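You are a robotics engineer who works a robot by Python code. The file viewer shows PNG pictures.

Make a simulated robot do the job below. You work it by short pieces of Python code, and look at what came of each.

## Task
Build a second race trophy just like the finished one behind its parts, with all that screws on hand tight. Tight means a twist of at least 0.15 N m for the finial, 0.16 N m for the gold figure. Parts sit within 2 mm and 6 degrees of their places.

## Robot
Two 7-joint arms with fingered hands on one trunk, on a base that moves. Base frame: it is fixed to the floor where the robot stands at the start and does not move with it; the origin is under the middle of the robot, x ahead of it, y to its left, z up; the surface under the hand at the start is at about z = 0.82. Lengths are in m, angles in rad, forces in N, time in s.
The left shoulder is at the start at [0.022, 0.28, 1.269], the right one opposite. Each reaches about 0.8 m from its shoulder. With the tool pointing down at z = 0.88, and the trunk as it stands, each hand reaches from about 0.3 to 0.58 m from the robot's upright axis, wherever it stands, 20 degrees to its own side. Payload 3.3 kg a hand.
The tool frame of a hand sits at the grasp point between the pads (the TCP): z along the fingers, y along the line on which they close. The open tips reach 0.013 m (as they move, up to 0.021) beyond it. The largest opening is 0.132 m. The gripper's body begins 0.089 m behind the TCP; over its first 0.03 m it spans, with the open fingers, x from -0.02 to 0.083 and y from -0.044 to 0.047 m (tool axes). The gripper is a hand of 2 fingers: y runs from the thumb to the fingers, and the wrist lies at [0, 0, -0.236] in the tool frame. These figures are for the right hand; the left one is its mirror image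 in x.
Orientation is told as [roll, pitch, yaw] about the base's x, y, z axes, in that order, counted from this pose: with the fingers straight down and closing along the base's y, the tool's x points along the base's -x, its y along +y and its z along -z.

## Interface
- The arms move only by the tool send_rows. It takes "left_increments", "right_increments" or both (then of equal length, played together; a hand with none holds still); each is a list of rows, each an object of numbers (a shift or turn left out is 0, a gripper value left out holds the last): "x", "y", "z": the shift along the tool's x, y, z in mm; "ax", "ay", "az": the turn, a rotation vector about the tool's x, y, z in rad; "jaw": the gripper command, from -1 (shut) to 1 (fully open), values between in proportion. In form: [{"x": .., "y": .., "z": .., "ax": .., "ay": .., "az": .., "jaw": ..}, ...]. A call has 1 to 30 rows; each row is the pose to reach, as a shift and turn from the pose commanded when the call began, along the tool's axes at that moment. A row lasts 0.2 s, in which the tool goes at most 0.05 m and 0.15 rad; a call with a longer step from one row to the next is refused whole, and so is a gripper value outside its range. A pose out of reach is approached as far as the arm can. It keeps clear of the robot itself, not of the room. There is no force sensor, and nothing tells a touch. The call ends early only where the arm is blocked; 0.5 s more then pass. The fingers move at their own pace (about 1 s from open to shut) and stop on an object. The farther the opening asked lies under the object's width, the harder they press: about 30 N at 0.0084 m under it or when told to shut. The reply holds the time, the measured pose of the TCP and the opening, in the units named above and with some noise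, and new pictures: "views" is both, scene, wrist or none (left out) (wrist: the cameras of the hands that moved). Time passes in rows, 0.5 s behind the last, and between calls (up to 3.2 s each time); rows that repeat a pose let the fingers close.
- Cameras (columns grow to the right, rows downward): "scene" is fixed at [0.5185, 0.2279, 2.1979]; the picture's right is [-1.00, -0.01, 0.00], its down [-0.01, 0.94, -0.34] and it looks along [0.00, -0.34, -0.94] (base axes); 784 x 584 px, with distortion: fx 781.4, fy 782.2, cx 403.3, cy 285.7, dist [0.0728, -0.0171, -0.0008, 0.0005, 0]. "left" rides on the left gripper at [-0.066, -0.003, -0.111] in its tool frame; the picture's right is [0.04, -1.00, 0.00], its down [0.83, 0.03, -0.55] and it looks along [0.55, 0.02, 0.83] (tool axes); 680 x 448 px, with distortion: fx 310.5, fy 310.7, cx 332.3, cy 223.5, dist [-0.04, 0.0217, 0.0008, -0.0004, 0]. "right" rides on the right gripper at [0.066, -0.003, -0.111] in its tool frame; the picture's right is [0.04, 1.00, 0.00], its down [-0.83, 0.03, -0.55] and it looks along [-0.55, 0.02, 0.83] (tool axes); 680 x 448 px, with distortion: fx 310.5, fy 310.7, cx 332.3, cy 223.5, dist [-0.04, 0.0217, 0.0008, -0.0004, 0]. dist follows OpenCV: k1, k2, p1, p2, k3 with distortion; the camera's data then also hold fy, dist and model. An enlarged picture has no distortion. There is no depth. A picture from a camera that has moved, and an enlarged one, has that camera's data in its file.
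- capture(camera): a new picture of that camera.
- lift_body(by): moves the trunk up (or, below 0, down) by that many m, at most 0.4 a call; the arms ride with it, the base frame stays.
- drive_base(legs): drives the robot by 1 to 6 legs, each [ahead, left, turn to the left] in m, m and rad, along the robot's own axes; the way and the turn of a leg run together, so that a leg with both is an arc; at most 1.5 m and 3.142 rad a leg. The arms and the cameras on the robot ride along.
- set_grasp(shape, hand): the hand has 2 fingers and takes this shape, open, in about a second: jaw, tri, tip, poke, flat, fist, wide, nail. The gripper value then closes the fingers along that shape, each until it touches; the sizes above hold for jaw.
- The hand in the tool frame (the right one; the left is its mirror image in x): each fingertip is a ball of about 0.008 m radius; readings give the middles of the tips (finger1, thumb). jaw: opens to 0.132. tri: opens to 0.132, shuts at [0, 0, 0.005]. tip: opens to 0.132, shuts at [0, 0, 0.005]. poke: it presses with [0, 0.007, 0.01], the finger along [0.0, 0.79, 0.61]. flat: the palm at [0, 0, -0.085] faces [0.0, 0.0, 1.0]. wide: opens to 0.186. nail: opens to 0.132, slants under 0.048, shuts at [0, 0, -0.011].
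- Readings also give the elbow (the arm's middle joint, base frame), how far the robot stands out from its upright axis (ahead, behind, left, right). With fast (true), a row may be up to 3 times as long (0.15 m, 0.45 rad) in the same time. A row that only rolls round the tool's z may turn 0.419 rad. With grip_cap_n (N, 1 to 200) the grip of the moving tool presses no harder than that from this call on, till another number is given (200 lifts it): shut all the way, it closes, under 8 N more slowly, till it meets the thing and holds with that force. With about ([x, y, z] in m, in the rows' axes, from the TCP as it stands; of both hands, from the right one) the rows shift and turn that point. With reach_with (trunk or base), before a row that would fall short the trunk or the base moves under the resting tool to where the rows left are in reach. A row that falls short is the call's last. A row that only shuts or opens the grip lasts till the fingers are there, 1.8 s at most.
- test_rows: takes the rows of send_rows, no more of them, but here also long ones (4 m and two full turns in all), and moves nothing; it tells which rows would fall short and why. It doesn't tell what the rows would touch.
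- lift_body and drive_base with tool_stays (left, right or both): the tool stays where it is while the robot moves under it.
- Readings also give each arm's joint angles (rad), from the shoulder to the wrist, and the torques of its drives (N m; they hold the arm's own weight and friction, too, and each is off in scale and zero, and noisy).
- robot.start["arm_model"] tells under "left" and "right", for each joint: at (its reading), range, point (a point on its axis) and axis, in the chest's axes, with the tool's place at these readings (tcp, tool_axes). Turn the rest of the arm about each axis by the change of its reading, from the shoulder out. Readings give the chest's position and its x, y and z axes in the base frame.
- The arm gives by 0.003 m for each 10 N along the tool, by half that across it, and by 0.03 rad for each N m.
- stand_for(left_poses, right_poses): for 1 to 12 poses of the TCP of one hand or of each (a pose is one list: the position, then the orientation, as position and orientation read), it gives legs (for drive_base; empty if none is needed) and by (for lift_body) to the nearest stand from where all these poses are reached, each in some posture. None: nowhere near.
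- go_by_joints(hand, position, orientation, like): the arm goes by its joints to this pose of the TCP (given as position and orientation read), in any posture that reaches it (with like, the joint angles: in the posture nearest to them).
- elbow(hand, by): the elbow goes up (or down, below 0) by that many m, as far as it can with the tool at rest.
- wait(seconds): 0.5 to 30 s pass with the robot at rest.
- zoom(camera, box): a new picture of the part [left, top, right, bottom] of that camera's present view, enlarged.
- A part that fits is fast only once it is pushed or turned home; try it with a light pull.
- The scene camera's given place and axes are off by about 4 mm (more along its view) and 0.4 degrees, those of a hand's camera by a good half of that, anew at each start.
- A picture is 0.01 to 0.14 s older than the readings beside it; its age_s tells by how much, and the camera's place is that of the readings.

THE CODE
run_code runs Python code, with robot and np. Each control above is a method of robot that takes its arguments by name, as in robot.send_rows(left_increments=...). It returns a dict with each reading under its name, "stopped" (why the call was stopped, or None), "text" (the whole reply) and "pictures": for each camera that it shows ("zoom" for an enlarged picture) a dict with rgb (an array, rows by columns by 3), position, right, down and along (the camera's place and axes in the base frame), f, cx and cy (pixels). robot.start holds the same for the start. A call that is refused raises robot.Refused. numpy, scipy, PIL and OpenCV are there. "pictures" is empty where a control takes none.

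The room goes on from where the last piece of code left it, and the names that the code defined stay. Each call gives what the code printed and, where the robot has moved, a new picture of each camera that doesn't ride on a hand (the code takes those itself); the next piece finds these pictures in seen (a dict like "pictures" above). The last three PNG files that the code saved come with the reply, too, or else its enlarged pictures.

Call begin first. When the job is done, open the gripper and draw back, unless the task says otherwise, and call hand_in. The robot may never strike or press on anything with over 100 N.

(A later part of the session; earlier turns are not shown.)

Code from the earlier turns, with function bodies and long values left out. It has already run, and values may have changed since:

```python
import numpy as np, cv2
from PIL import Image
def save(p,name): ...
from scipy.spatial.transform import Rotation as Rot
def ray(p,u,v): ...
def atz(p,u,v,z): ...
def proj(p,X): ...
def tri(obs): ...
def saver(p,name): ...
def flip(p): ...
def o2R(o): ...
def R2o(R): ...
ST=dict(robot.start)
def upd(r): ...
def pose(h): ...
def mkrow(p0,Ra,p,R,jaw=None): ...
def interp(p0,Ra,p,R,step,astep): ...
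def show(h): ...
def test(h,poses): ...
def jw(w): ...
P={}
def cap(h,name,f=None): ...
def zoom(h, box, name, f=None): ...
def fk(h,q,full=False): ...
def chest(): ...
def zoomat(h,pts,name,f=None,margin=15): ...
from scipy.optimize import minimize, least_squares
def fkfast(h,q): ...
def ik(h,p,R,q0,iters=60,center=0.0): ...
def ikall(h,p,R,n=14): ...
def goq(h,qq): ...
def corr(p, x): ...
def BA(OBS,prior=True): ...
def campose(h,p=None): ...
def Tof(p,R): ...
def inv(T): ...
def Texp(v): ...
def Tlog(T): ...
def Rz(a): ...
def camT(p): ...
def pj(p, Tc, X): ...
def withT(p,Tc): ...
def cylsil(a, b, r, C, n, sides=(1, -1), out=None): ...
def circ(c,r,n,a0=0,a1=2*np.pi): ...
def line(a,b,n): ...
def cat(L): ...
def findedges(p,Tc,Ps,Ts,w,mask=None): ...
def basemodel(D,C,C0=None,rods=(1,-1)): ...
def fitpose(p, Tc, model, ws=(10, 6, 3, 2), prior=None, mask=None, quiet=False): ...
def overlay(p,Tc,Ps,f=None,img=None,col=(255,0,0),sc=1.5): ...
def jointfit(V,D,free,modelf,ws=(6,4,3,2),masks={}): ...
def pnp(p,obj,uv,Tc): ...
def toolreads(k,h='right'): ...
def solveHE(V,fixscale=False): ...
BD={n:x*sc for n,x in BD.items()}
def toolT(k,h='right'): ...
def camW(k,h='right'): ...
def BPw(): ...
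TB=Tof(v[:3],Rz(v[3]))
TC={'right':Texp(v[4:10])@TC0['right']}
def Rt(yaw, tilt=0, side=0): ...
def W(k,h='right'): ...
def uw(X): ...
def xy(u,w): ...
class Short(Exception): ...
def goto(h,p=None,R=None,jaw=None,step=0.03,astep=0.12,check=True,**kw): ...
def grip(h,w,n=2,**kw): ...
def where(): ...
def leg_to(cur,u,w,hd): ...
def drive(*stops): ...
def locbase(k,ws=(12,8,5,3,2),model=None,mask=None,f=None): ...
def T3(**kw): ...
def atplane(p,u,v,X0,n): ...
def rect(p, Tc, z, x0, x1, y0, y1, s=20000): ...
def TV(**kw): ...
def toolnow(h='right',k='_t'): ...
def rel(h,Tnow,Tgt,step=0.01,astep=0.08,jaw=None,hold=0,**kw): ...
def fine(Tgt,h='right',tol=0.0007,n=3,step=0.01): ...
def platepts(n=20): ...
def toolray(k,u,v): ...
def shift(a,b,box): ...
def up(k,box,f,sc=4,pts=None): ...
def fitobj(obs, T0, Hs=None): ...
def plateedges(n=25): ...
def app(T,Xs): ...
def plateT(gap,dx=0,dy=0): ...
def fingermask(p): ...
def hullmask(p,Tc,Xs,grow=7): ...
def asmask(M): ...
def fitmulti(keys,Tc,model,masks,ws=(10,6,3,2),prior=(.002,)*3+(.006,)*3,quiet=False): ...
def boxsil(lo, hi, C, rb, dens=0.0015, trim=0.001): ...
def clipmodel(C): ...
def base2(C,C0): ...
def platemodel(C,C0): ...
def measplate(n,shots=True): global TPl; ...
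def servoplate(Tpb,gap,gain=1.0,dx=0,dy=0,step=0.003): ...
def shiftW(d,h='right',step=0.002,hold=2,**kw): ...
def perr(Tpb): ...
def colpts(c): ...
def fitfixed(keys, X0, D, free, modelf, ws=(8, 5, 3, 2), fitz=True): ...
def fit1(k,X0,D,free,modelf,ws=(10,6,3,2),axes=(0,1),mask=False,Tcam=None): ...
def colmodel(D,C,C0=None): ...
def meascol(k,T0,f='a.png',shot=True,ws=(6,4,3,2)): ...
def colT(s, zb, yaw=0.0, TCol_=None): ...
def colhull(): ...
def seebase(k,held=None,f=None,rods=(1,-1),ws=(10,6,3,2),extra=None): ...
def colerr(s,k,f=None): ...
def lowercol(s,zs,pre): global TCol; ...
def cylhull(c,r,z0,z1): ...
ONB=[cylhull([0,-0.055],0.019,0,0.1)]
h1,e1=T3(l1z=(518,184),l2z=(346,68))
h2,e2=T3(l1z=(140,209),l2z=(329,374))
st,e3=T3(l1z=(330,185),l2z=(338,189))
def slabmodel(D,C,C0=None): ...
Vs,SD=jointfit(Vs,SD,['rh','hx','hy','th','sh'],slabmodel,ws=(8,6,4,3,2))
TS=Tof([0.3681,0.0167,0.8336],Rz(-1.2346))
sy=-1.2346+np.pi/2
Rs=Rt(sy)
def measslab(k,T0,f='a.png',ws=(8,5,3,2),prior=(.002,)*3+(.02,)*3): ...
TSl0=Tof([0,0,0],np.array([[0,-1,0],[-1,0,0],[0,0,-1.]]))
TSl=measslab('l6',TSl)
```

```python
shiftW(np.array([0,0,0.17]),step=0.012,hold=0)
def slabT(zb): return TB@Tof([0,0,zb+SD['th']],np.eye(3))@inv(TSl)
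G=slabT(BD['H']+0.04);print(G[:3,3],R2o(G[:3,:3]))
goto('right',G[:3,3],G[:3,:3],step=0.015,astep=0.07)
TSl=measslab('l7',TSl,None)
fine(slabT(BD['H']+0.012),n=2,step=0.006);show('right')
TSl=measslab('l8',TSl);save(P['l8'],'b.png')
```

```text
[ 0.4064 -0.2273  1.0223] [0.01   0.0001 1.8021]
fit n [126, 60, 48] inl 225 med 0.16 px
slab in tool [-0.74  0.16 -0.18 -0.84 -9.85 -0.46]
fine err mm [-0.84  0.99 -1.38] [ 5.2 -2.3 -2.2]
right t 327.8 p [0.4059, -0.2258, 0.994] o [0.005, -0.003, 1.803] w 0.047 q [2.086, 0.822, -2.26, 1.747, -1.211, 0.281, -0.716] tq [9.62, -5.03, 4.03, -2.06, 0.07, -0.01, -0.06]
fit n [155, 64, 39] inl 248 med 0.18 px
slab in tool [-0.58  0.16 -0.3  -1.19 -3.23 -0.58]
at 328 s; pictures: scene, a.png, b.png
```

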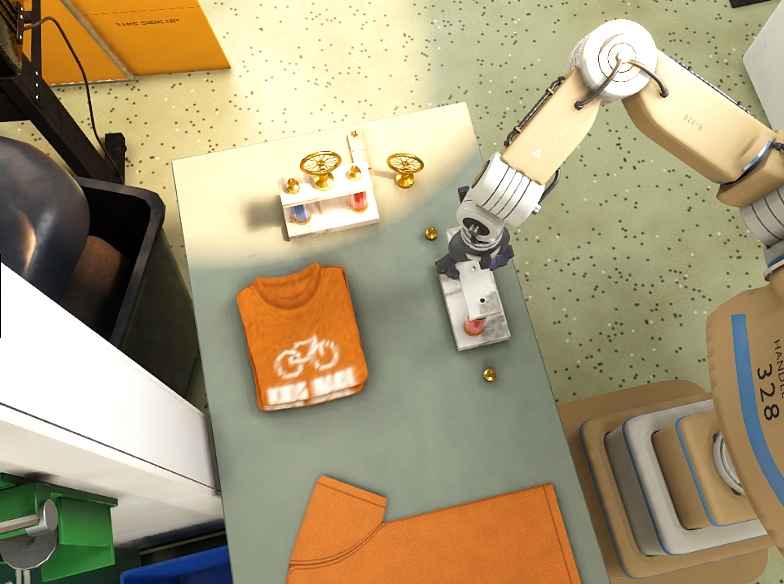

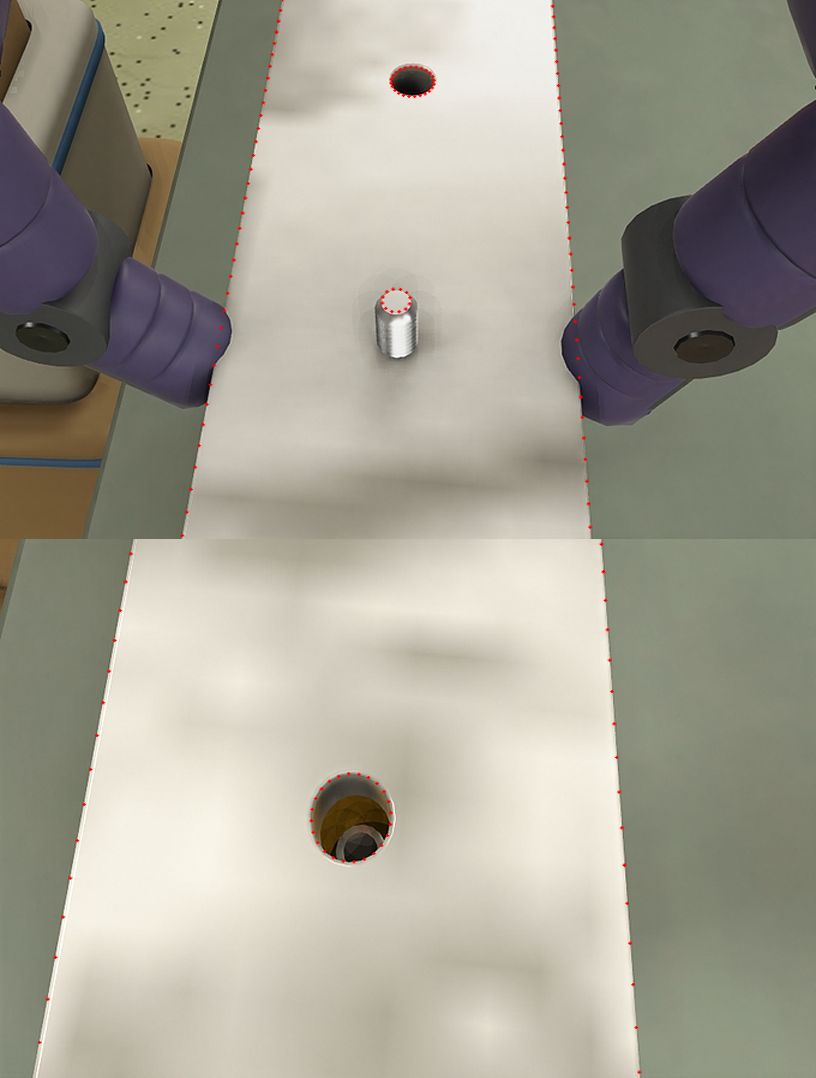

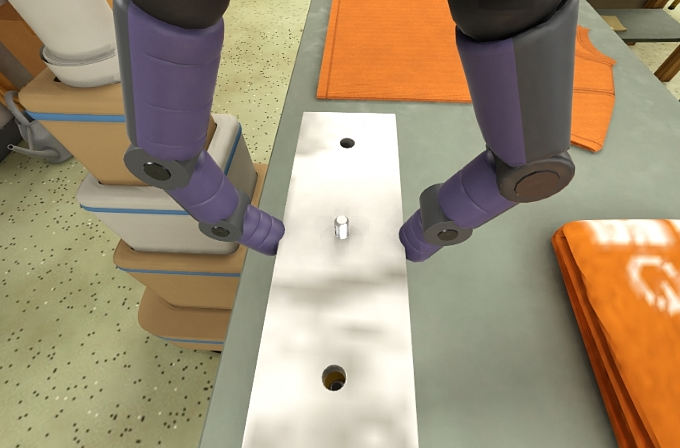

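```python
def slaberr(k,f='a.png'):
    zoom('right',[305,350,365,405],k)
    Ts=inv(TB)@toolT(k)@TSl
    hs=app(Ts,[[0,.055,-SD['th']],[0,-.055,-SD['th']]])-np.array([[0,.055,BD['H']],[0,-.055,BD['H']]])
    print('by readings: far',(hs[0]*1000).round(2),'near',(hs[1]*1000).round(2),'tq',ST['right_joint torques'])
    Tv=inv(TB)@camW(k);im=overlay(P[k],Tv,circ([0,-.055,BD['H']],BD['rt'],24)[0])
    overlay(P[k],inv(TSl)@TC['right'],np.vstack([circ([0,-.055,z],SD['rh'],36)[0] for z in(0,-SD['th'])]),f,img=im,col=(0,0,255))
    return hs
for i in range(3):
    hs=slaberr('l9');e=hs.mean(0)
    if np.hypot(*e[:2])<0.0005 and e[2]<0.004: break
    shiftW(TB[:3,:3]@(np.array([0,0,0.003])-e)*0.85)
else: hs=slaberr('l9')
zoom('scene',[430,215,520,345],'sz','b.png')
```

```text
by readings: far [-0.56  1.18 10.6 ] near [-0.33  1.18 10.39] tq [9.62, -5.03, 4.03, -2.06, 0.07, -0.01, -0.06]
by readings: far [0.14 0.07 4.67] near [0.39 0.07 4.38] tq [10.19, -4.23, 4.3, -1.68, 0.04, -0.07, -0.02]
by readings: far [ 0.9  -1.34  3.4 ] near [ 1.1  -1.34  3.19] tq [10.25, -4.04, 4.14, -1.61, 0.04, -0.02, -0.02]
by readings: far [-1.67 -0.57  3.5 ] near [-1.46 -0.57  3.26] tq [9.8, -4.84, 4.19, -2.13, 0.02, 0.07, -0.04]
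at 330 s; pictures: scene, a.png, b.png
```

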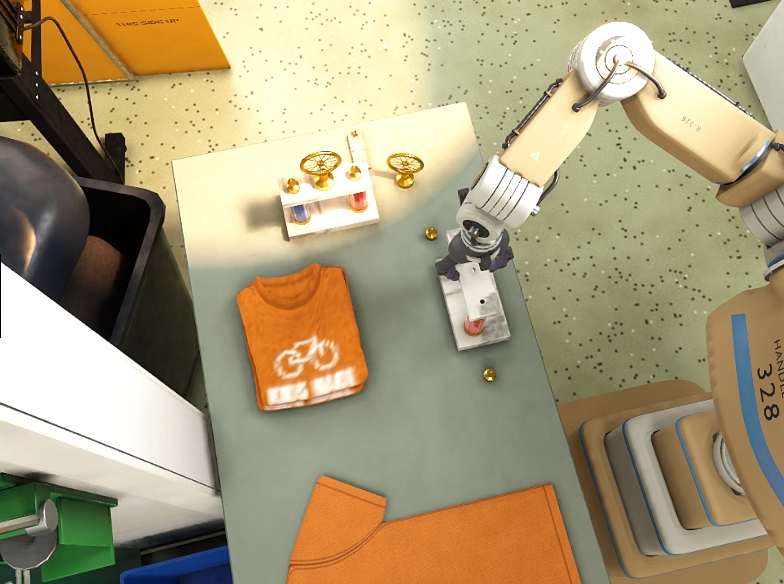

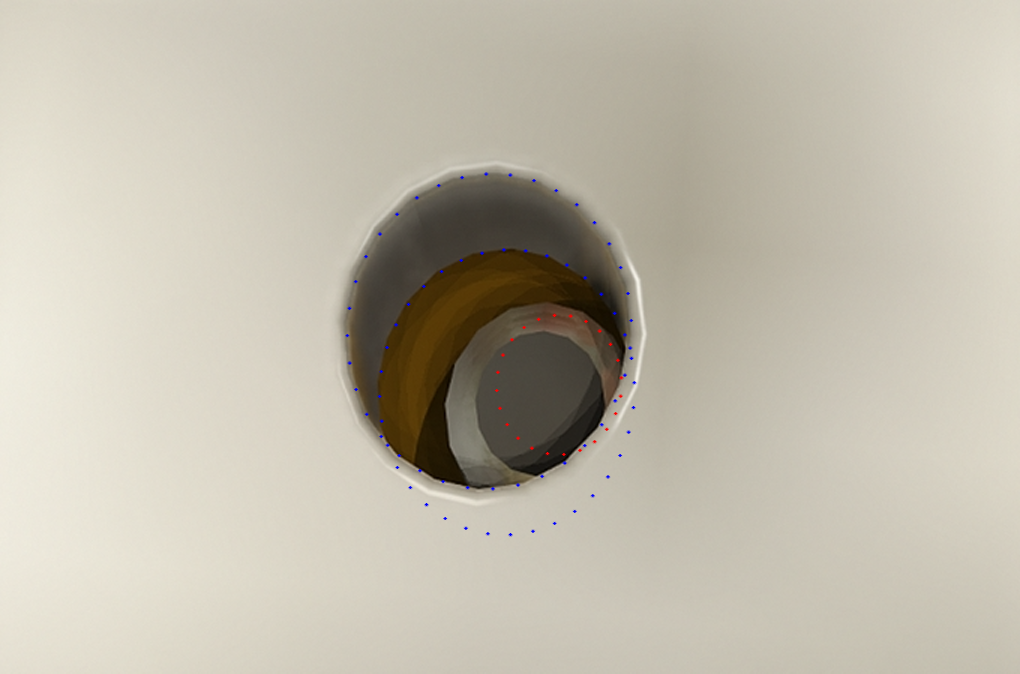

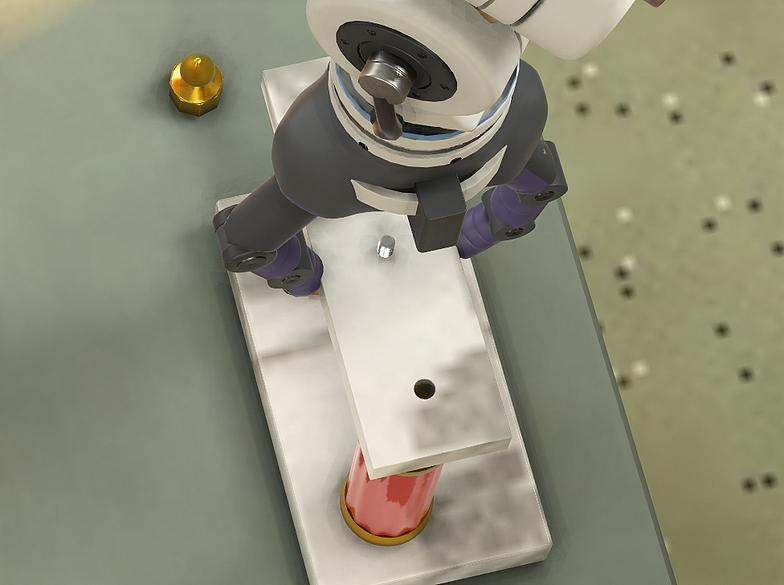

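```python
def tiperr(k,zt,uv0=None,f='a.png'):
    # rod tip in the slab's frame; zt: its height under the slab's top face
    Tv=inv(TSl)@TC['right'];p=P[k]
    X0=np.array([0,-.055,zt]) if uv0 is None else atz(withT(p,Tv),*uv0,zt)
    best=None
    for dx in np.arange(-1.5,1.6,0.25):
        for dy in np.arange(-1.5,1.6,0.25):
            Ps,Ts=circ(X0+[dx/1000,dy/1000,0],BD['rt'],24);E,n,ok=findedges(p,Tv,Ps,Ts,3);sc=ok.sum()
            if best is None or sc>best[0]: best=(sc,X0+[dx/1000,dy/1000,0])
    X1,_=fit1(k,best[1],{},[],lambda D,C,C0:circ([0,0,0],BD['rt'],30),ws=(5,3,2),Tcam=Tv)
    im=overlay(p,Tv,circ(X1,BD['rt'],24)[0]);overlay(p,Tv,np.vstack([circ([0,-.055,z],SD['rh'],36)[0] for z in(0,-SD['th'])]),f,img=im,col=(0,0,255))
    print('rod in the hole, mm',((X1-[0,-.055,0])*1000).round(2));return X1-[0,-.055,0]
shiftW(TB[:3,:3]@np.array([0.0008,0,-0.002]),step=0.001)
hs=slaberr('l10',None);te=tiperr('l10',-SD['th']-hs[1,2])
```

```text
by readings: far [ 1.44 -1.21  1.19] near [ 1.67 -1.21  0.92] tq [10.18, -3.52, 4.22, -1.66, -0.01, -0.11, 0.01]
l10 [-0.0009 -0.0543 -0.0146] {} n 17 med 0.35
rod in the hole, mm [ -0.93   0.74 -14.62]
at 332 s; pictures: scene, a.png
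```

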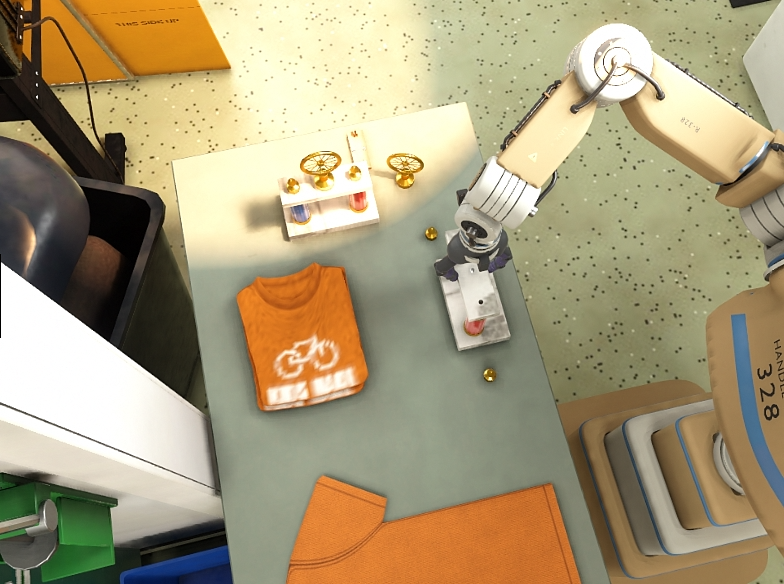

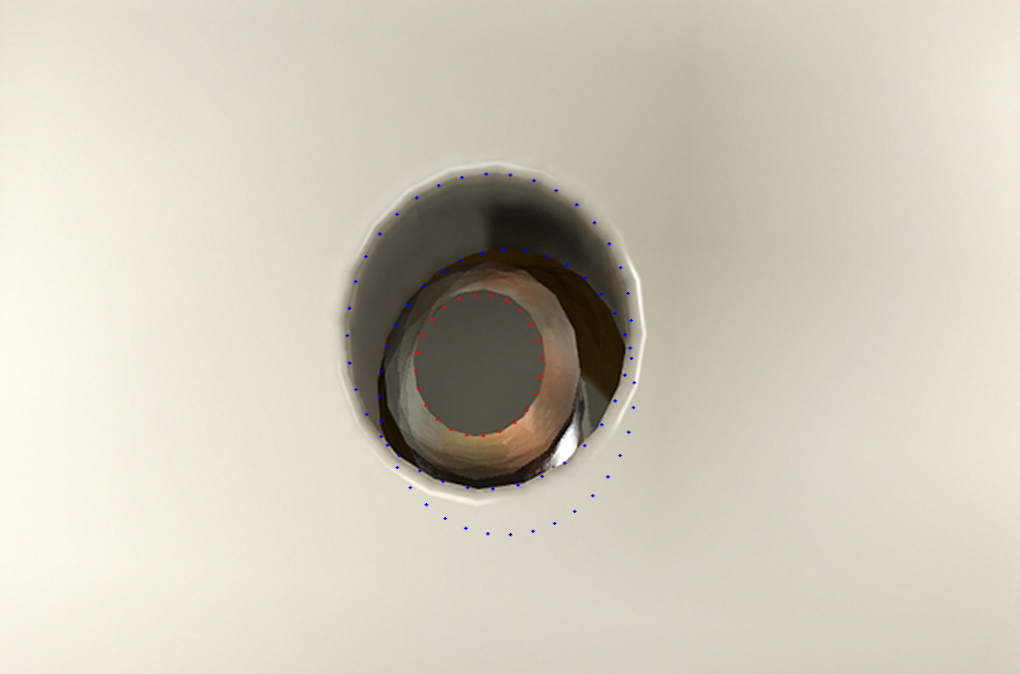

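```python
for dz in(0.002,0.003,0.004):
    shiftW(TB[:3,:3]@np.array([te[0]*0.6,te[1]*0.6,-dz]),step=0.001)
    Tn=measslab('l11',TSl,None);ch=Tlog(inv(TSl)@Tn);TSl=Tn
    hs=slaberr('l12',None);te=tiperr('l12',-SD['th']-hs[1,2])
    if np.abs(ch[:3]).max()>0.0007 or abs(ch[3])>0.008: print('moved in hand',ch);break
zoom('scene',[430,215,520,345],'sz','b.png')
```

```text
fit n [110, 59, 45] inl 205 med 0.17 px
slab in tool [-0.59  0.16 -0.35 -1.55 -4.02 -0.54]
by readings: far [-0.57 -0.04 -1.47] near [-0.35 -0.04 -1.75] tq [9.72, -3.45, 4.19, -1.55, 0.05, -0.09, -0.02]
l12 [ 0.0001 -0.0553 -0.0119] {} n 20 med 0.51
rod in the hole, mm [  0.1   -0.31 -11.95]
fit n [130, 62, 31] inl 217 med 0.20 px
slab in tool [-0.55  0.03 -0.34  0.15  1.05 -0.62]
by readings: far [ 0.21 -0.09 -4.32] near [ 0.43 -0.09 -4.78] tq [10.26, -3.83, 4.23, -1.64, 0.0, -0.03, -0.04]
l12 [-0.0005 -0.0554 -0.0089] {} n 22 med 0.45
rod in the hole, mm [-0.54 -0.37 -8.92]
fit n [129, 63, 30] inl 220 med 0.21 px
slab in tool [-0.55 -0.13 -0.28  0.92 -1.16 -0.72]
by readings: far [-0.29  0.25 -7.54] near [-0.15  0.25 -8.04] tq [10.17, -3.59, 4.21, -1.87, 0.03, 0.01, -0.04]
l12 [ 0.     -0.055  -0.0057] {} n 17 med 0.45
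rod in the hole, mm [ 0.03  0.01 -5.66]
at 336 s; pictures: scene, a.png, b.png
```

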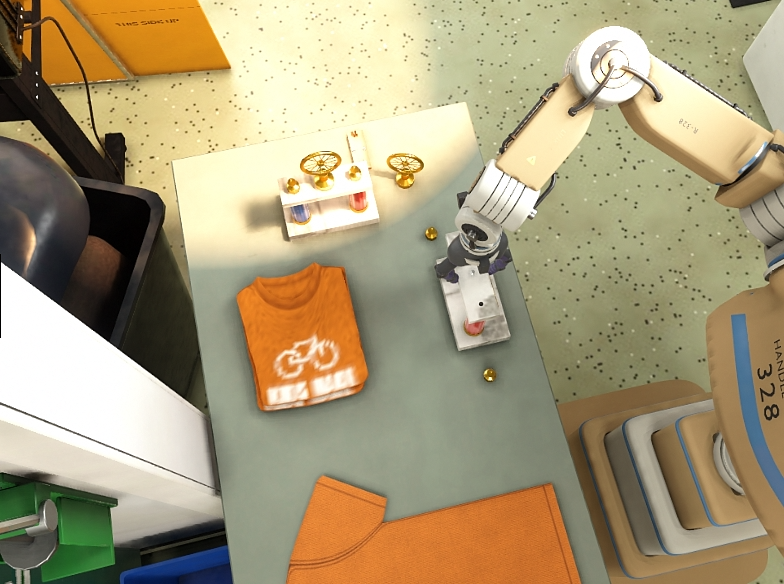

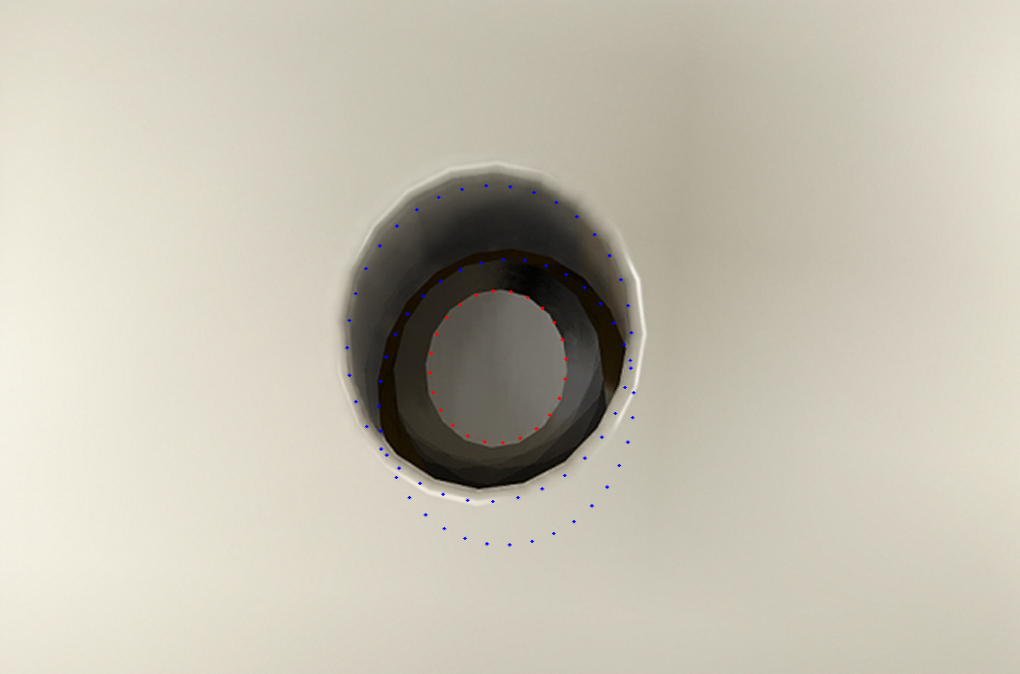

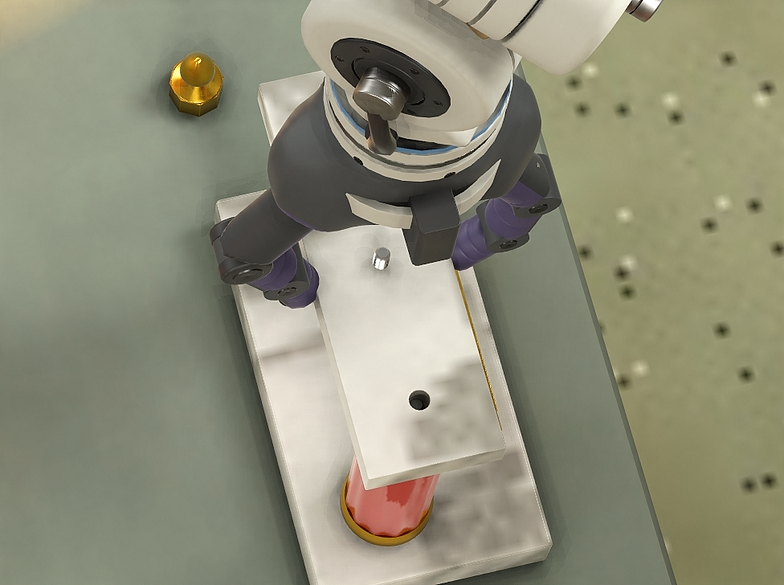

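```python
shiftW(np.array([0,0,-0.012]),step=0.002);hs=slaberr('l13',None)
rem=hs[:,2].mean()+(BD['H']-0.1005);print('left',rem)
shiftW(np.array([0,0,-rem-0.0003]),step=0.001);hs=slaberr('l13',None)
Tn=measslab('l14',TSl,'a.png');zoom('scene',[430,215,520,345],'sz','b.png');show('right')
```

```text
by readings: far [  0.37   0.48 -18.81] near [  0.51   0.48 -19.29] tq [10.03, -3.24, 4.31, -1.48, 0.0, -0.03, -0.04]
left 0.006135740528636226
by readings: far [ -0.8    0.   -25.29] near [ -0.61   0.01 -25.82] tq [9.18, -3.84, 3.83, -1.43, 0.12, -0.11, -0.05]
fit n [147, 61, 33] inl 223 med 0.30 px
slab in tool [-0.54 -0.19 -0.   -1.95 -0.76 -1.16]
right t 339.1 p [0.4056, -0.2267, 0.9578] o [0.003, -0.003, 1.803] w 0.047 q [1.97, 0.834, -2.227, 1.724, -1.175, 0.204, -0.728] tq [9.18, -3.84, 3.83, -1.43, 0.12, -0.11, -0.05]
at 339 s; pictures: scene, a.png, b.png
```

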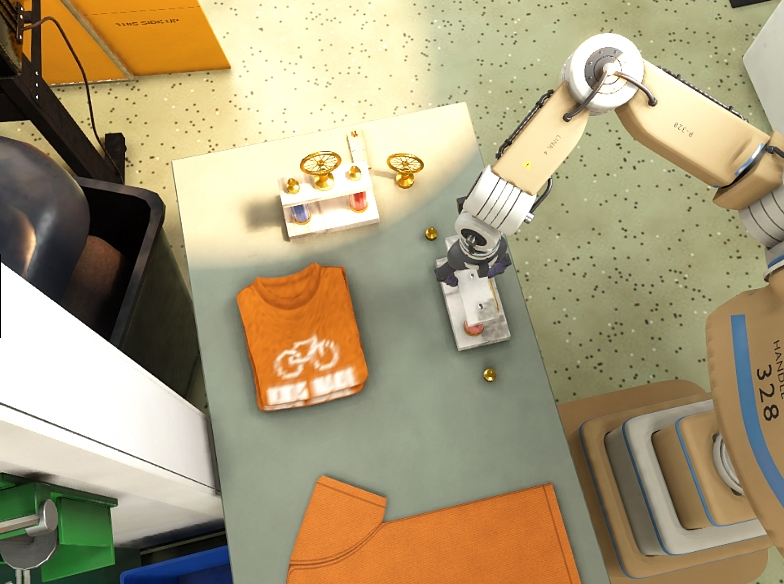

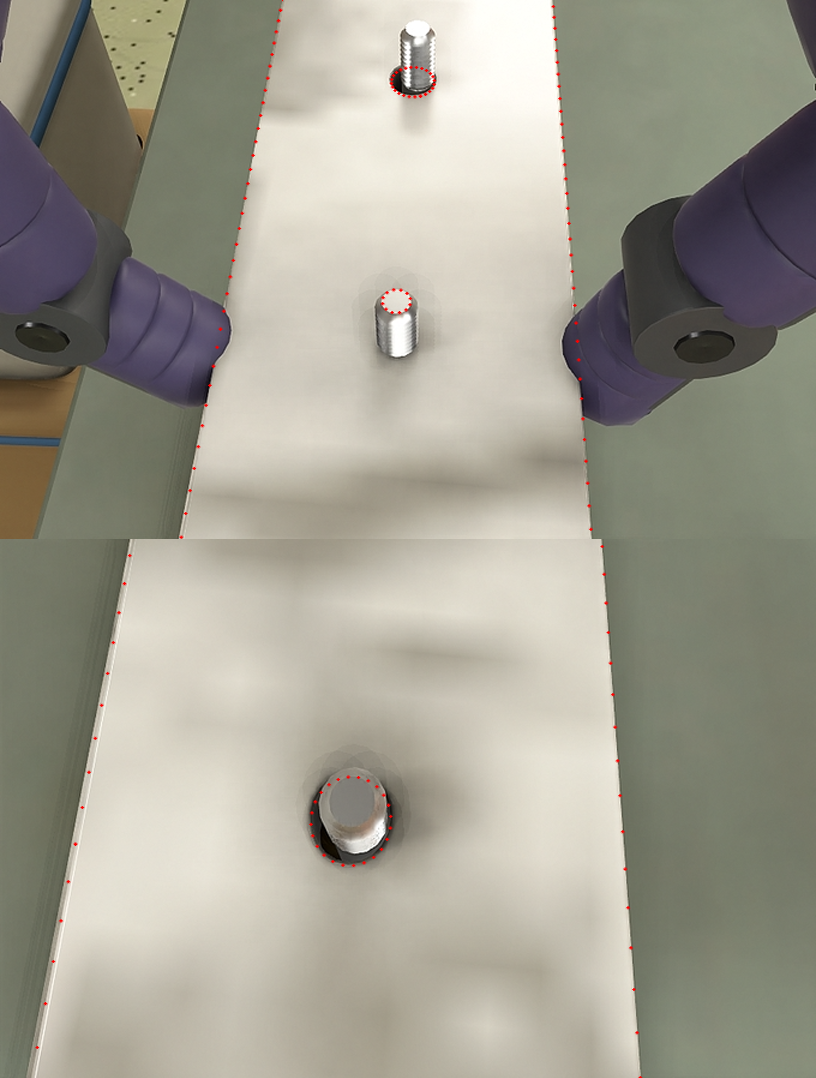

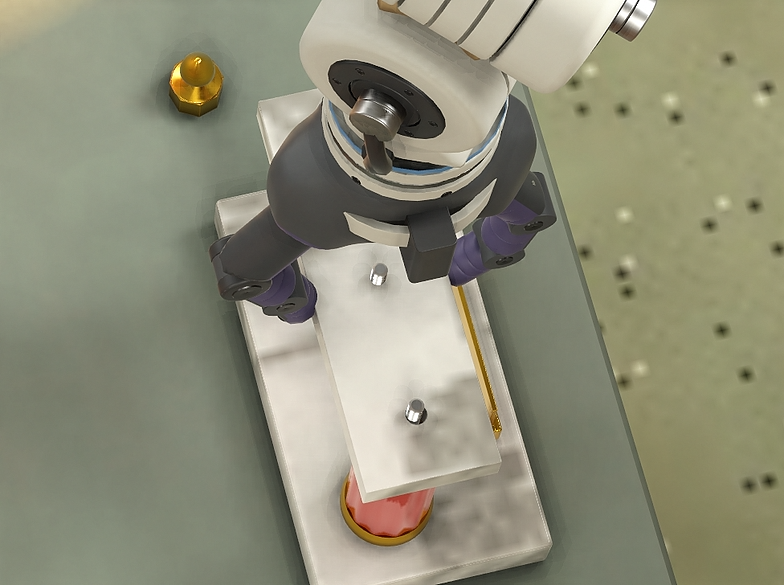

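```python
grip('right',0.072,n=2)
shiftW(np.array([0,0,0.09]),step=0.015,hold=0)
goto('right',[0.36,-0.235,1.06],Rt(0.23,0.1));grip('right',0.1)
ZS=0.1142
SLB=np.array([[a_*.0265,b_*.0805,z] for a_ in(1,-1) for b_ in(1,-1) for z in(0.1,ZS)])
ONB.append(SLB)
def tipsmodel(C): return cat([circ([0,s*.055,BD['H']],BD['rt'],16) for s in(1,-1)])
zoomat('right',BPw()+list(app(TB,SLB)),'k1',margin=8);p=P['k1'];Tv0=inv(TB)@camW('k1');m=fingermask(p).copy()
for H_ in ONB: m|=hullmask(p,Tv0,H_,11)
for s in(1,-1): m&=~hullmask(p,Tv0,circ([0,s*.055,BD['H']],0.003,16)[0],15)
Tv=fitmulti(['k1'],Tv0,lambda C,C0:cat([basemodel(BD,C,rods=()),tipsmodel(C)]),{'k1':m});print((Tlog(inv(TB)@camW('k1')@inv(Tv))*1000).round(1))
Ts=fitmulti(['k1'],inv(Tof([0,0,ZS],np.eye(3)))@Tv,lambda C,C0:slabmodel(SD,C),{'k1':fingermask(p)},ws=(5,3,2));TSB=Tv@inv(Ts);print('slab',(Tlog(TSB)*1000).round(2))
im=overlay(p,Tv,cat([basemodel(BD,Tv[:3,3],rods=()),tipsmodel(0)])[0]);overlay(p,Ts,slabmodel(SD,Ts[:3,3])[0],'a.png',img=im,col=(0,0,255))
f2=np.array([0.366,-0.091,0.82])
def finpts(c): return [c+[dx,dy,dz] for dx in(-.014,.014) for dy in(-.014,.014) for dz in(0,0.036)]
grip('right',0.04)
goto('right',[0.355,-0.07,1.03],Rt(0.23));goto('right',[0.355,-0.075,0.90],Rt(0.23));upd(robot.wait(seconds=0.5));zoomat('right',finpts(f2),'n1z','b.png',6);cap('right','n1','c.png')
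```

```text
grip 0.0718 [[0.0007, 0.0446, 0.005], [-0.0002, -0.0444, 0.0046]]
grip 0.0975 [[0.0001, 0.0583, 0.005], [0.0002, -0.0581, 0.0044]]
fit n [86] inl 84 med 0.06 px
[ 0.2  0.7 -0.1  0.9  1.4  0.5]
fit n [170] inl 160 med 0.17 px
slab [ -0.7    0.27 114.25  -1.69   9.8    1.87]
grip 0.0404 [[0.0002, 0.0278, 0.0042], [-0.0005, -0.0276, 0.0041]]
at 353 s; pictures: scene, a.png, b.png, c.png
```

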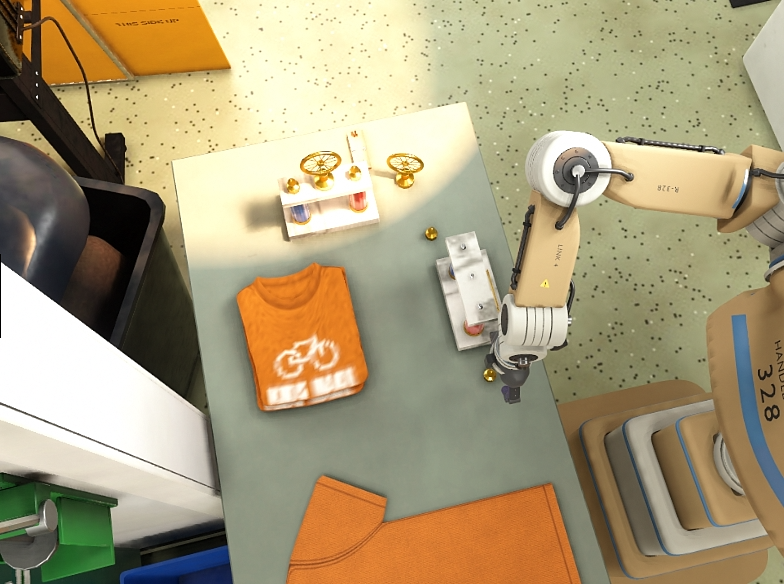

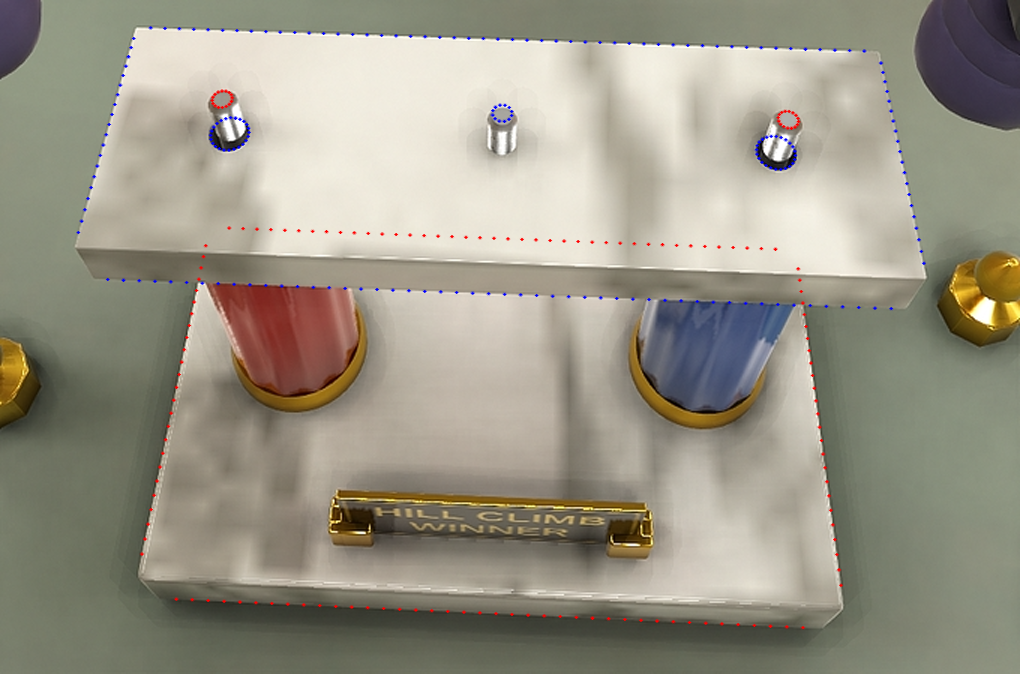

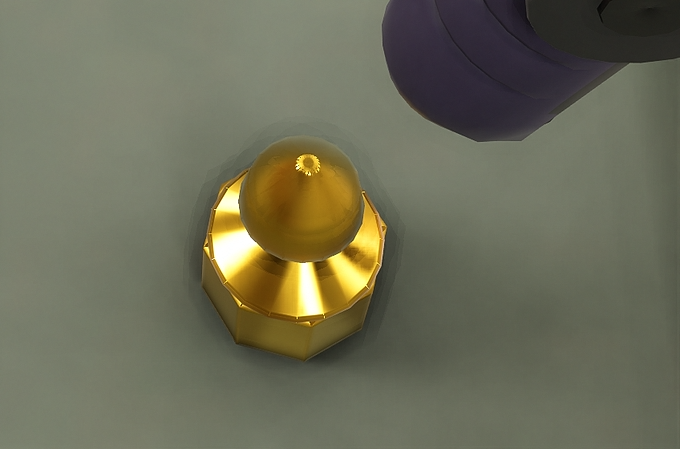

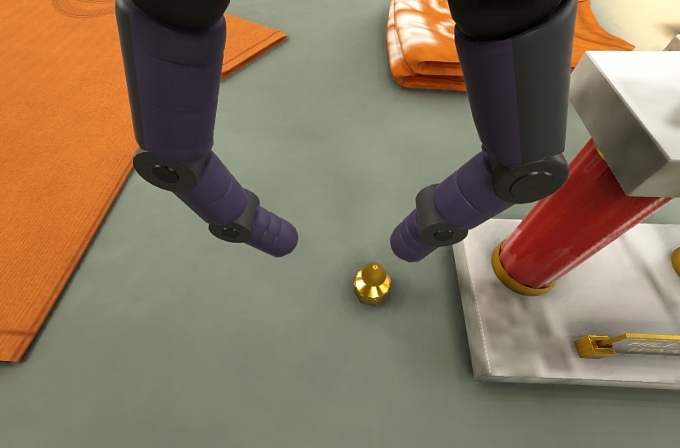

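```python
show('right')
goto('right',[0.36,-0.07,0.90],Rt(-0.4));goto('right',[0.363,-0.08,0.89],Rt(-1.1));upd(robot.wait(seconds=0.5));show('right')
zoomat('right',finpts(f2),'n2z','a.png',6);cap('right','n2','b.png')
for z,uvs in((0.820,((202,285),(236,343),(306,361),(362,325))),(0.832,((205,245),(241,305),(314,323),(372,285),(386,228)))):
    Q=np.array([atz(W('n1z'),*uv,z) for uv in uvs]);A=np.c_[2*Q[:,:2],np.ones(len(Q))];s=np.linalg.lstsq(A,(Q[:,:2]**2).sum(1),rcond=None)[0]
    print(z,s[:2],np.sqrt(s[2]+s[0]**2+s[1]**2),np.degrees(np.arctan2(Q[:,1]-s[1],Q[:,0]-s[0]))%45)
```

```text
right t 352.8 p [0.353, -0.0747, 0.9002] o [0.0, -0.001, 0.23] w 0.0398 q [1.787, 0.412, -2.19, 1.799, -1.009, 0.065, 1.349] tq [10.22, 0.41, 3.39, -0.62, 0.01, 0.03, -0.03]
right t 356.5 p [0.3631, -0.0817, 0.8916] o [-0.003, 0.001, -1.097] w 0.0398 q [1.676, 0.471, -2.047, 1.73, -1.129, 0.014, 2.573] tq [10.28, 0.35, 3.67, -0.42, 0.06, 0.06, -0.06]
0.82 [ 0.3641 -0.0891] 0.011230755990404673 [20.8098 22.0236 24.7238 25.5756]
0.832 [ 0.3648 -0.0891] 0.011296381320988185 [21.932  22.8175 24.41   25.0399 20.3922]
at 356 s; pictures: scene, a.png, b.png
```

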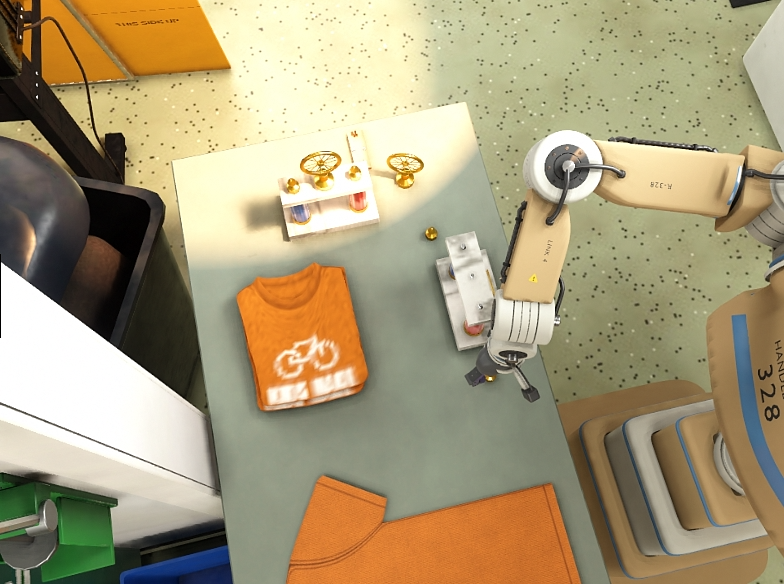

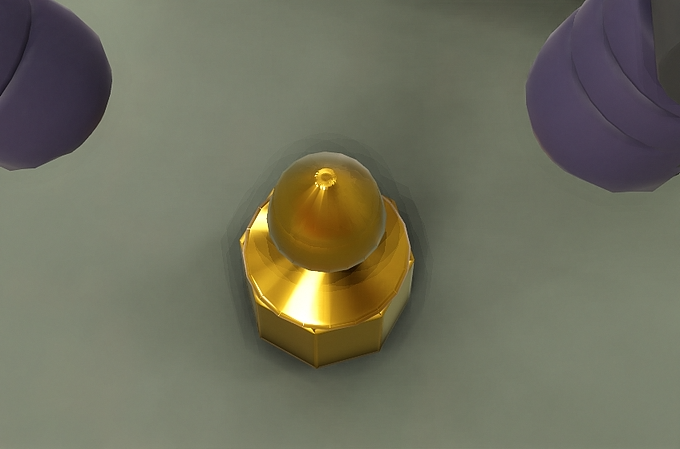

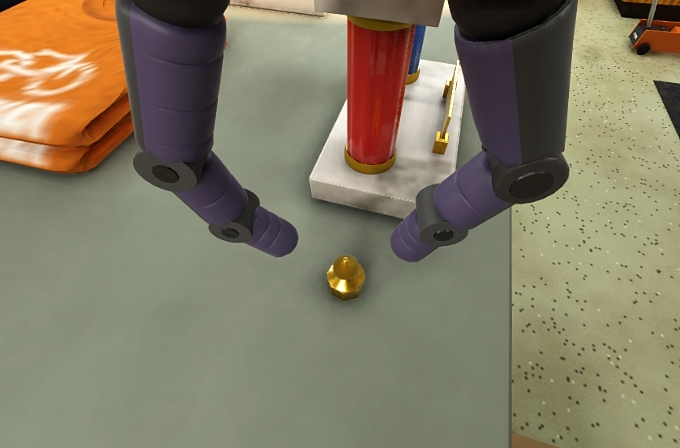

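```python
tip,e=T3(n1z=(308,164),n2z=(325,178));print(tip,e)
pts1b=((202,285),(236,343),(306,361),(362,325));pts1t=((205,245),(241,305),(314,323),(372,285),(386,228))
pts2b=((260,337),(317,367),(381,351));pts2t=((241,240),(256,301),(315,333),(384,317),(414,262))
def octfit():
    def vert(c,R,a,z): return np.array([c[0]+R*np.cos(a),c[1]+R*np.sin(a),z])
    items=[]
    for k,pb,pt,tp in(('n1z',pts1b,pts1t,(308,164)),('n2z',pts2b,pts2t,(325,178))):
        for lst,top in((pb,0),(pt,1)):
            for uv in lst:
                q=atz(W(k),*uv,0.82+0.012*top);items.append((k,uv,top,round((np.arctan2(q[1]+0.0891,q[0]-0.3645)-np.radians(23))/(np.pi/4))))
        items.append((k,tp,2,0))
    def res(v):
        r=[]
        for k,uv,top,i in items:
            c=v[:2] if k=='n1z' else v[2:4]
            Xq=vert(c,v[4],v[5]+i*np.pi/4,0.8201+v[6]*top) if top<2 else np.array([c[0],c[1],0.8201+v[7]])
            r+=list(pj(P[k],camW(k),Xq)[0]-uv)
        return np.array(r)
    s=least_squares(res,[0.3645,-0.0891,0.3645,-0.0891,0.0113,np.radians(23),0.012,0.034],x_scale=1e-3);print(s.x,np.degrees(s.x[5]),np.abs(s.fun).max());return s.x
fo=octfit()
FD=dict(R=fo[4],h=fo[6],tip=fo[7],rb=0.007,zb=0.0245,n=8)
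def polymodel(D,C,n,top=True):
    # n-sided foot with a vertex on +x: lower and upright edges that face the camera
    L=[];a=np.arange(n)*2*np.pi/n;Vx=np.c_[D['R']*np.cos(a),D['R']*np.sin(a),0*a];up_=np.array([0,0,D['h']])
    vis=[(C-(Vx[i]+Vx[(i+1)%n])/2)@((Vx[i]+Vx[(i+1)%n])/2)>0 for i in range(n)]
    for i in range(n):
        A,B=Vx[i],Vx[(i+1)%n]
        if vis[i]: L.append(line(A+(B-A)*.12,B+(A-B)*.12,8))
        elif top: L.append(line(A+(B-A)*.12+up_,B+(A-B)*.12+up_,5))
        if vis[i]!=vis[i-1]: L.append(line(A+up_*.15,A+up_*.85,8))
    return cat(L)
def ballsil(c,r,C,n=30):
    c=np.array(c,float);v=C-c;Lv=np.linalg.norm(v);e=v/Lv;e1=np.cross(e,[0,0,1.]);e1/=np.linalg.norm(e1);e2=np.cross(e,e1);t=np.arange(n)*2*np.pi/n
    rr=r*np.sqrt(1-(r/Lv)**2);return c+e*r*r/Lv+rr*(np.outer(np.cos(t),e1)+np.outer(np.sin(t),e2)),np.outer(-np.sin(t),e1)+np.outer(np.cos(t),e2)
def finmodel(D,C,C0=None):
    C0=C if C0 is None else C0
    return cat([polymodel(D,C0,8,False),ballsil([0,0,D['zb']],D['rb'],C),circ([0,0,D['tip']],0.0009,10)])
ims=[]
for k,c in(('n1z',fo[:2]),('n2z',fo[2:4])):
    Tv=inv(Tof([c[0],c[1],0.8201],Rz(fo[5])))@camW(k);ims.append(overlay(P[k],Tv,finmodel(FD,Tv[:3,3])[0])[100:620,250:700])
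Image.fromarray(np.hstack(ims)).save('a.png')
```

```text
[ 0.366  -0.0892  0.8506] [0.33, 0.33]
[ 0.3645 -0.0892  0.3654 -0.0882  0.0114  0.3949  0.0128  0.0331] 22.628610900209164 4.267436113625649
at 356 s; pictures: a.png
```

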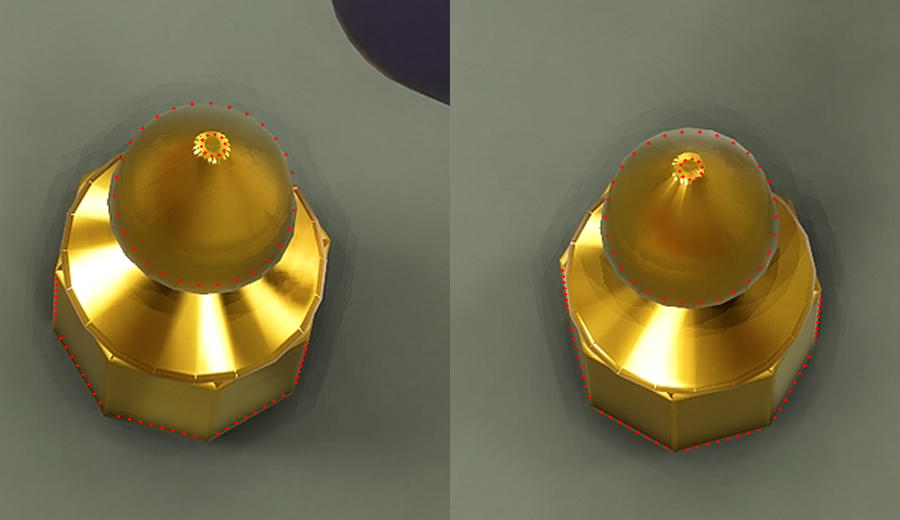

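```python
FD.update(rb=0.00725,zb=0.024,h=0.0129,tip=0.0335)
ZT=0.8201
grip('right',0.034)
Rf=Rt(-0.783);fc=np.array([0.365,-0.0887])
fine(Tof([fc[0],fc[1],0.86],Rf),n=1,step=0.012)
fine(Tof([fc[0],fc[1],0.835],Rf),n=1,step=0.005)
def measfin(k,T0,f='a.png',ws=(12,8,5,3,2),prior=(.002,.002,.0007,.004,.004,.1),shot=True,model=None,box=[300,175,390,290]):
    model=model or (lambda C,C0:finmodel(FD,C))
    if shot: zoom('right',box,k)
    Tv=fitmulti([k],inv(T0)@TC['right'],model,{k:fingermask(P[k])},ws=ws,prior=prior)
    Tn=TC['right']@inv(Tv);ax=Tn[:3,2];print('part in tool',(Tn[:3,3]*1000).round(2),'axis',(ax[:2]*1000).round(1),'spin deg %.1f'%np.degrees(np.arctan2(Tn[1,0],Tn[0,0])))
    if f: overlay(P[k],Tv,model(Tv[:3,3],0)[0],f)
    return Tn
TF=measfin('n3z',inv(toolnow())@Tof([fc[0],fc[1],ZT],Rz(fo[5])));show('right')
```

```text
grip 0.0327 [[0.0004, 0.0236, 0.0049], [0.0007, -0.0247, 0.0042]]
fine err mm [-0.68 -0.68  0.3 ] [-0.2 -1.6  3. ]
fine err mm [-1.36  1.16 -0.25] [ 1.6 -0.7  3.2]
fit n [38] inl 27 med 0.38 px
part in tool [-1.33  0.06 12.93] axis [22.   7.7] spin deg 113.1
right t 360.2 p [0.364, -0.0871, 0.8357] o [-0.002, -0.001, -0.787] w 0.0334 q [1.557, 0.438, -2.124, 1.613, -1.007, -0.045, 2.185] tq [10.45, 0.76, 3.72, 0.05, 0.07, -0.06, -0.03]
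at 360 s; pictures: scene, a.png
```

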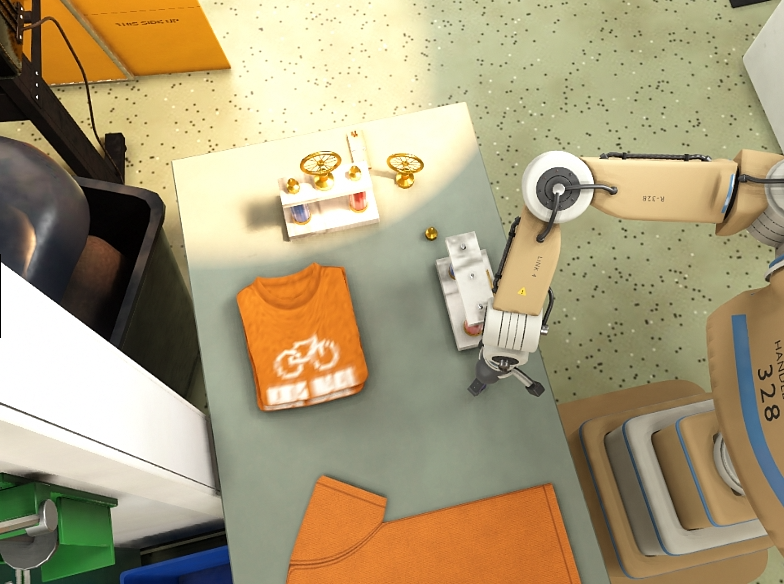

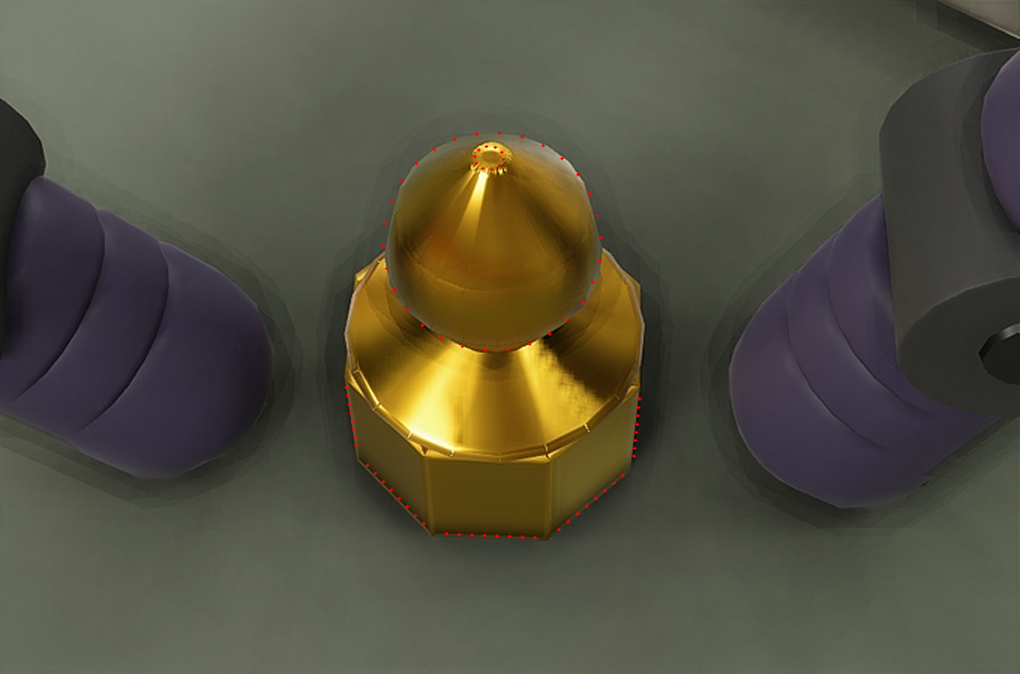

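```python
def finmodel(D,C,C0=None):
    C0=C if C0 is None else C0
    a0=np.arctan2(C0[1],C0[0]);B=ballsil([0,0,D['zb']],D['rb'],C,36);k=B[0][:,2]<D['zb']+0.001
    return cat([polymodel(D,C0,8,False),(B[0][k],B[1][k])])
T=toolT('n3z');shiftW(T[:3,:3]@np.array([-0.0017,0.0001,0.0003]))
def onsurf(k,z,T0,**kw):
    # part standing upright at a known height
    zoom('right',kw.pop('box',[300,175,390,290]),k);Tt=toolT(k);Tw=Tt@T0
    o,d=camW(k)[:3,3],Tw[:3,3]-camW(k)[:3,3];Xw=o+d*(z-o[2])/d[2];yaw=np.arctan2(Tw[1,0],Tw[0,0])
    return measfin(k,inv(Tt)@Tof(Xw,Rz(yaw)),shot=False,prior=(.003,.003,.00002,.0002,.0002,.1),**kw)
TF=onsurf('n4z',ZT,Tof([0,0,0.014],TF[:3,:3]),f='a.png')
if np.hypot(*TF[:2,3])>0.0006:
    T=toolT('n4z');shiftW(T[:3,:3]@np.array([TF[0,3],TF[1,3],0])*0.8);TF=onsurf('n4z',ZT,Tof([0,0,0.014],TF[:3,:3]),f='a.png')
grip('right',0.0,n=3,grip_cap_n=18)
TF=onsurf('n5z',ZT,TF,f='b.png')
shiftW(np.array([0,0,0.02]),step=0.004)
TF1=measfin('n6z',TF,'c.png',prior=(.003,.003,.0003,.03,.03,.1),ws=(6,4,3,2));show('right');print(ST['right_fingertips'])
```

```text
fit n [21] inl 15 med 0.35 px
part in tool [ 0.08 -0.59 14.05] axis [-0.6  0.4] spin deg 112.8
grip 0.0165 [[0.0, 0.0157, 0.0054], [-0.0004, -0.0165, 0.0051]]
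fit n [18] inl 15 med 0.15 px
part in tool [ 0.09  0.03 13.95] axis [-0.7 -1.3] spin deg 112.4
fit n [39] inl 34 med 0.12 px
part in tool [ 0.25  0.24 12.71] axis [18.6 10.5] spin deg 112.5
right t 363.5 p [0.3666, -0.0891, 0.8556] o [0.001, 0.0, -0.786] w 0.0173 q [1.6, 0.459, -2.103, 1.651, -1.045, -0.026, 2.199] tq [10.5, -0.78, 3.76, -0.18, -0.04, 0.05, -0.03]
[[0.0, 0.0157, 0.0054], [-0.0004, -0.0158, 0.0043]]
at 364 s; pictures: scene, a.png, b.png, c.png
```

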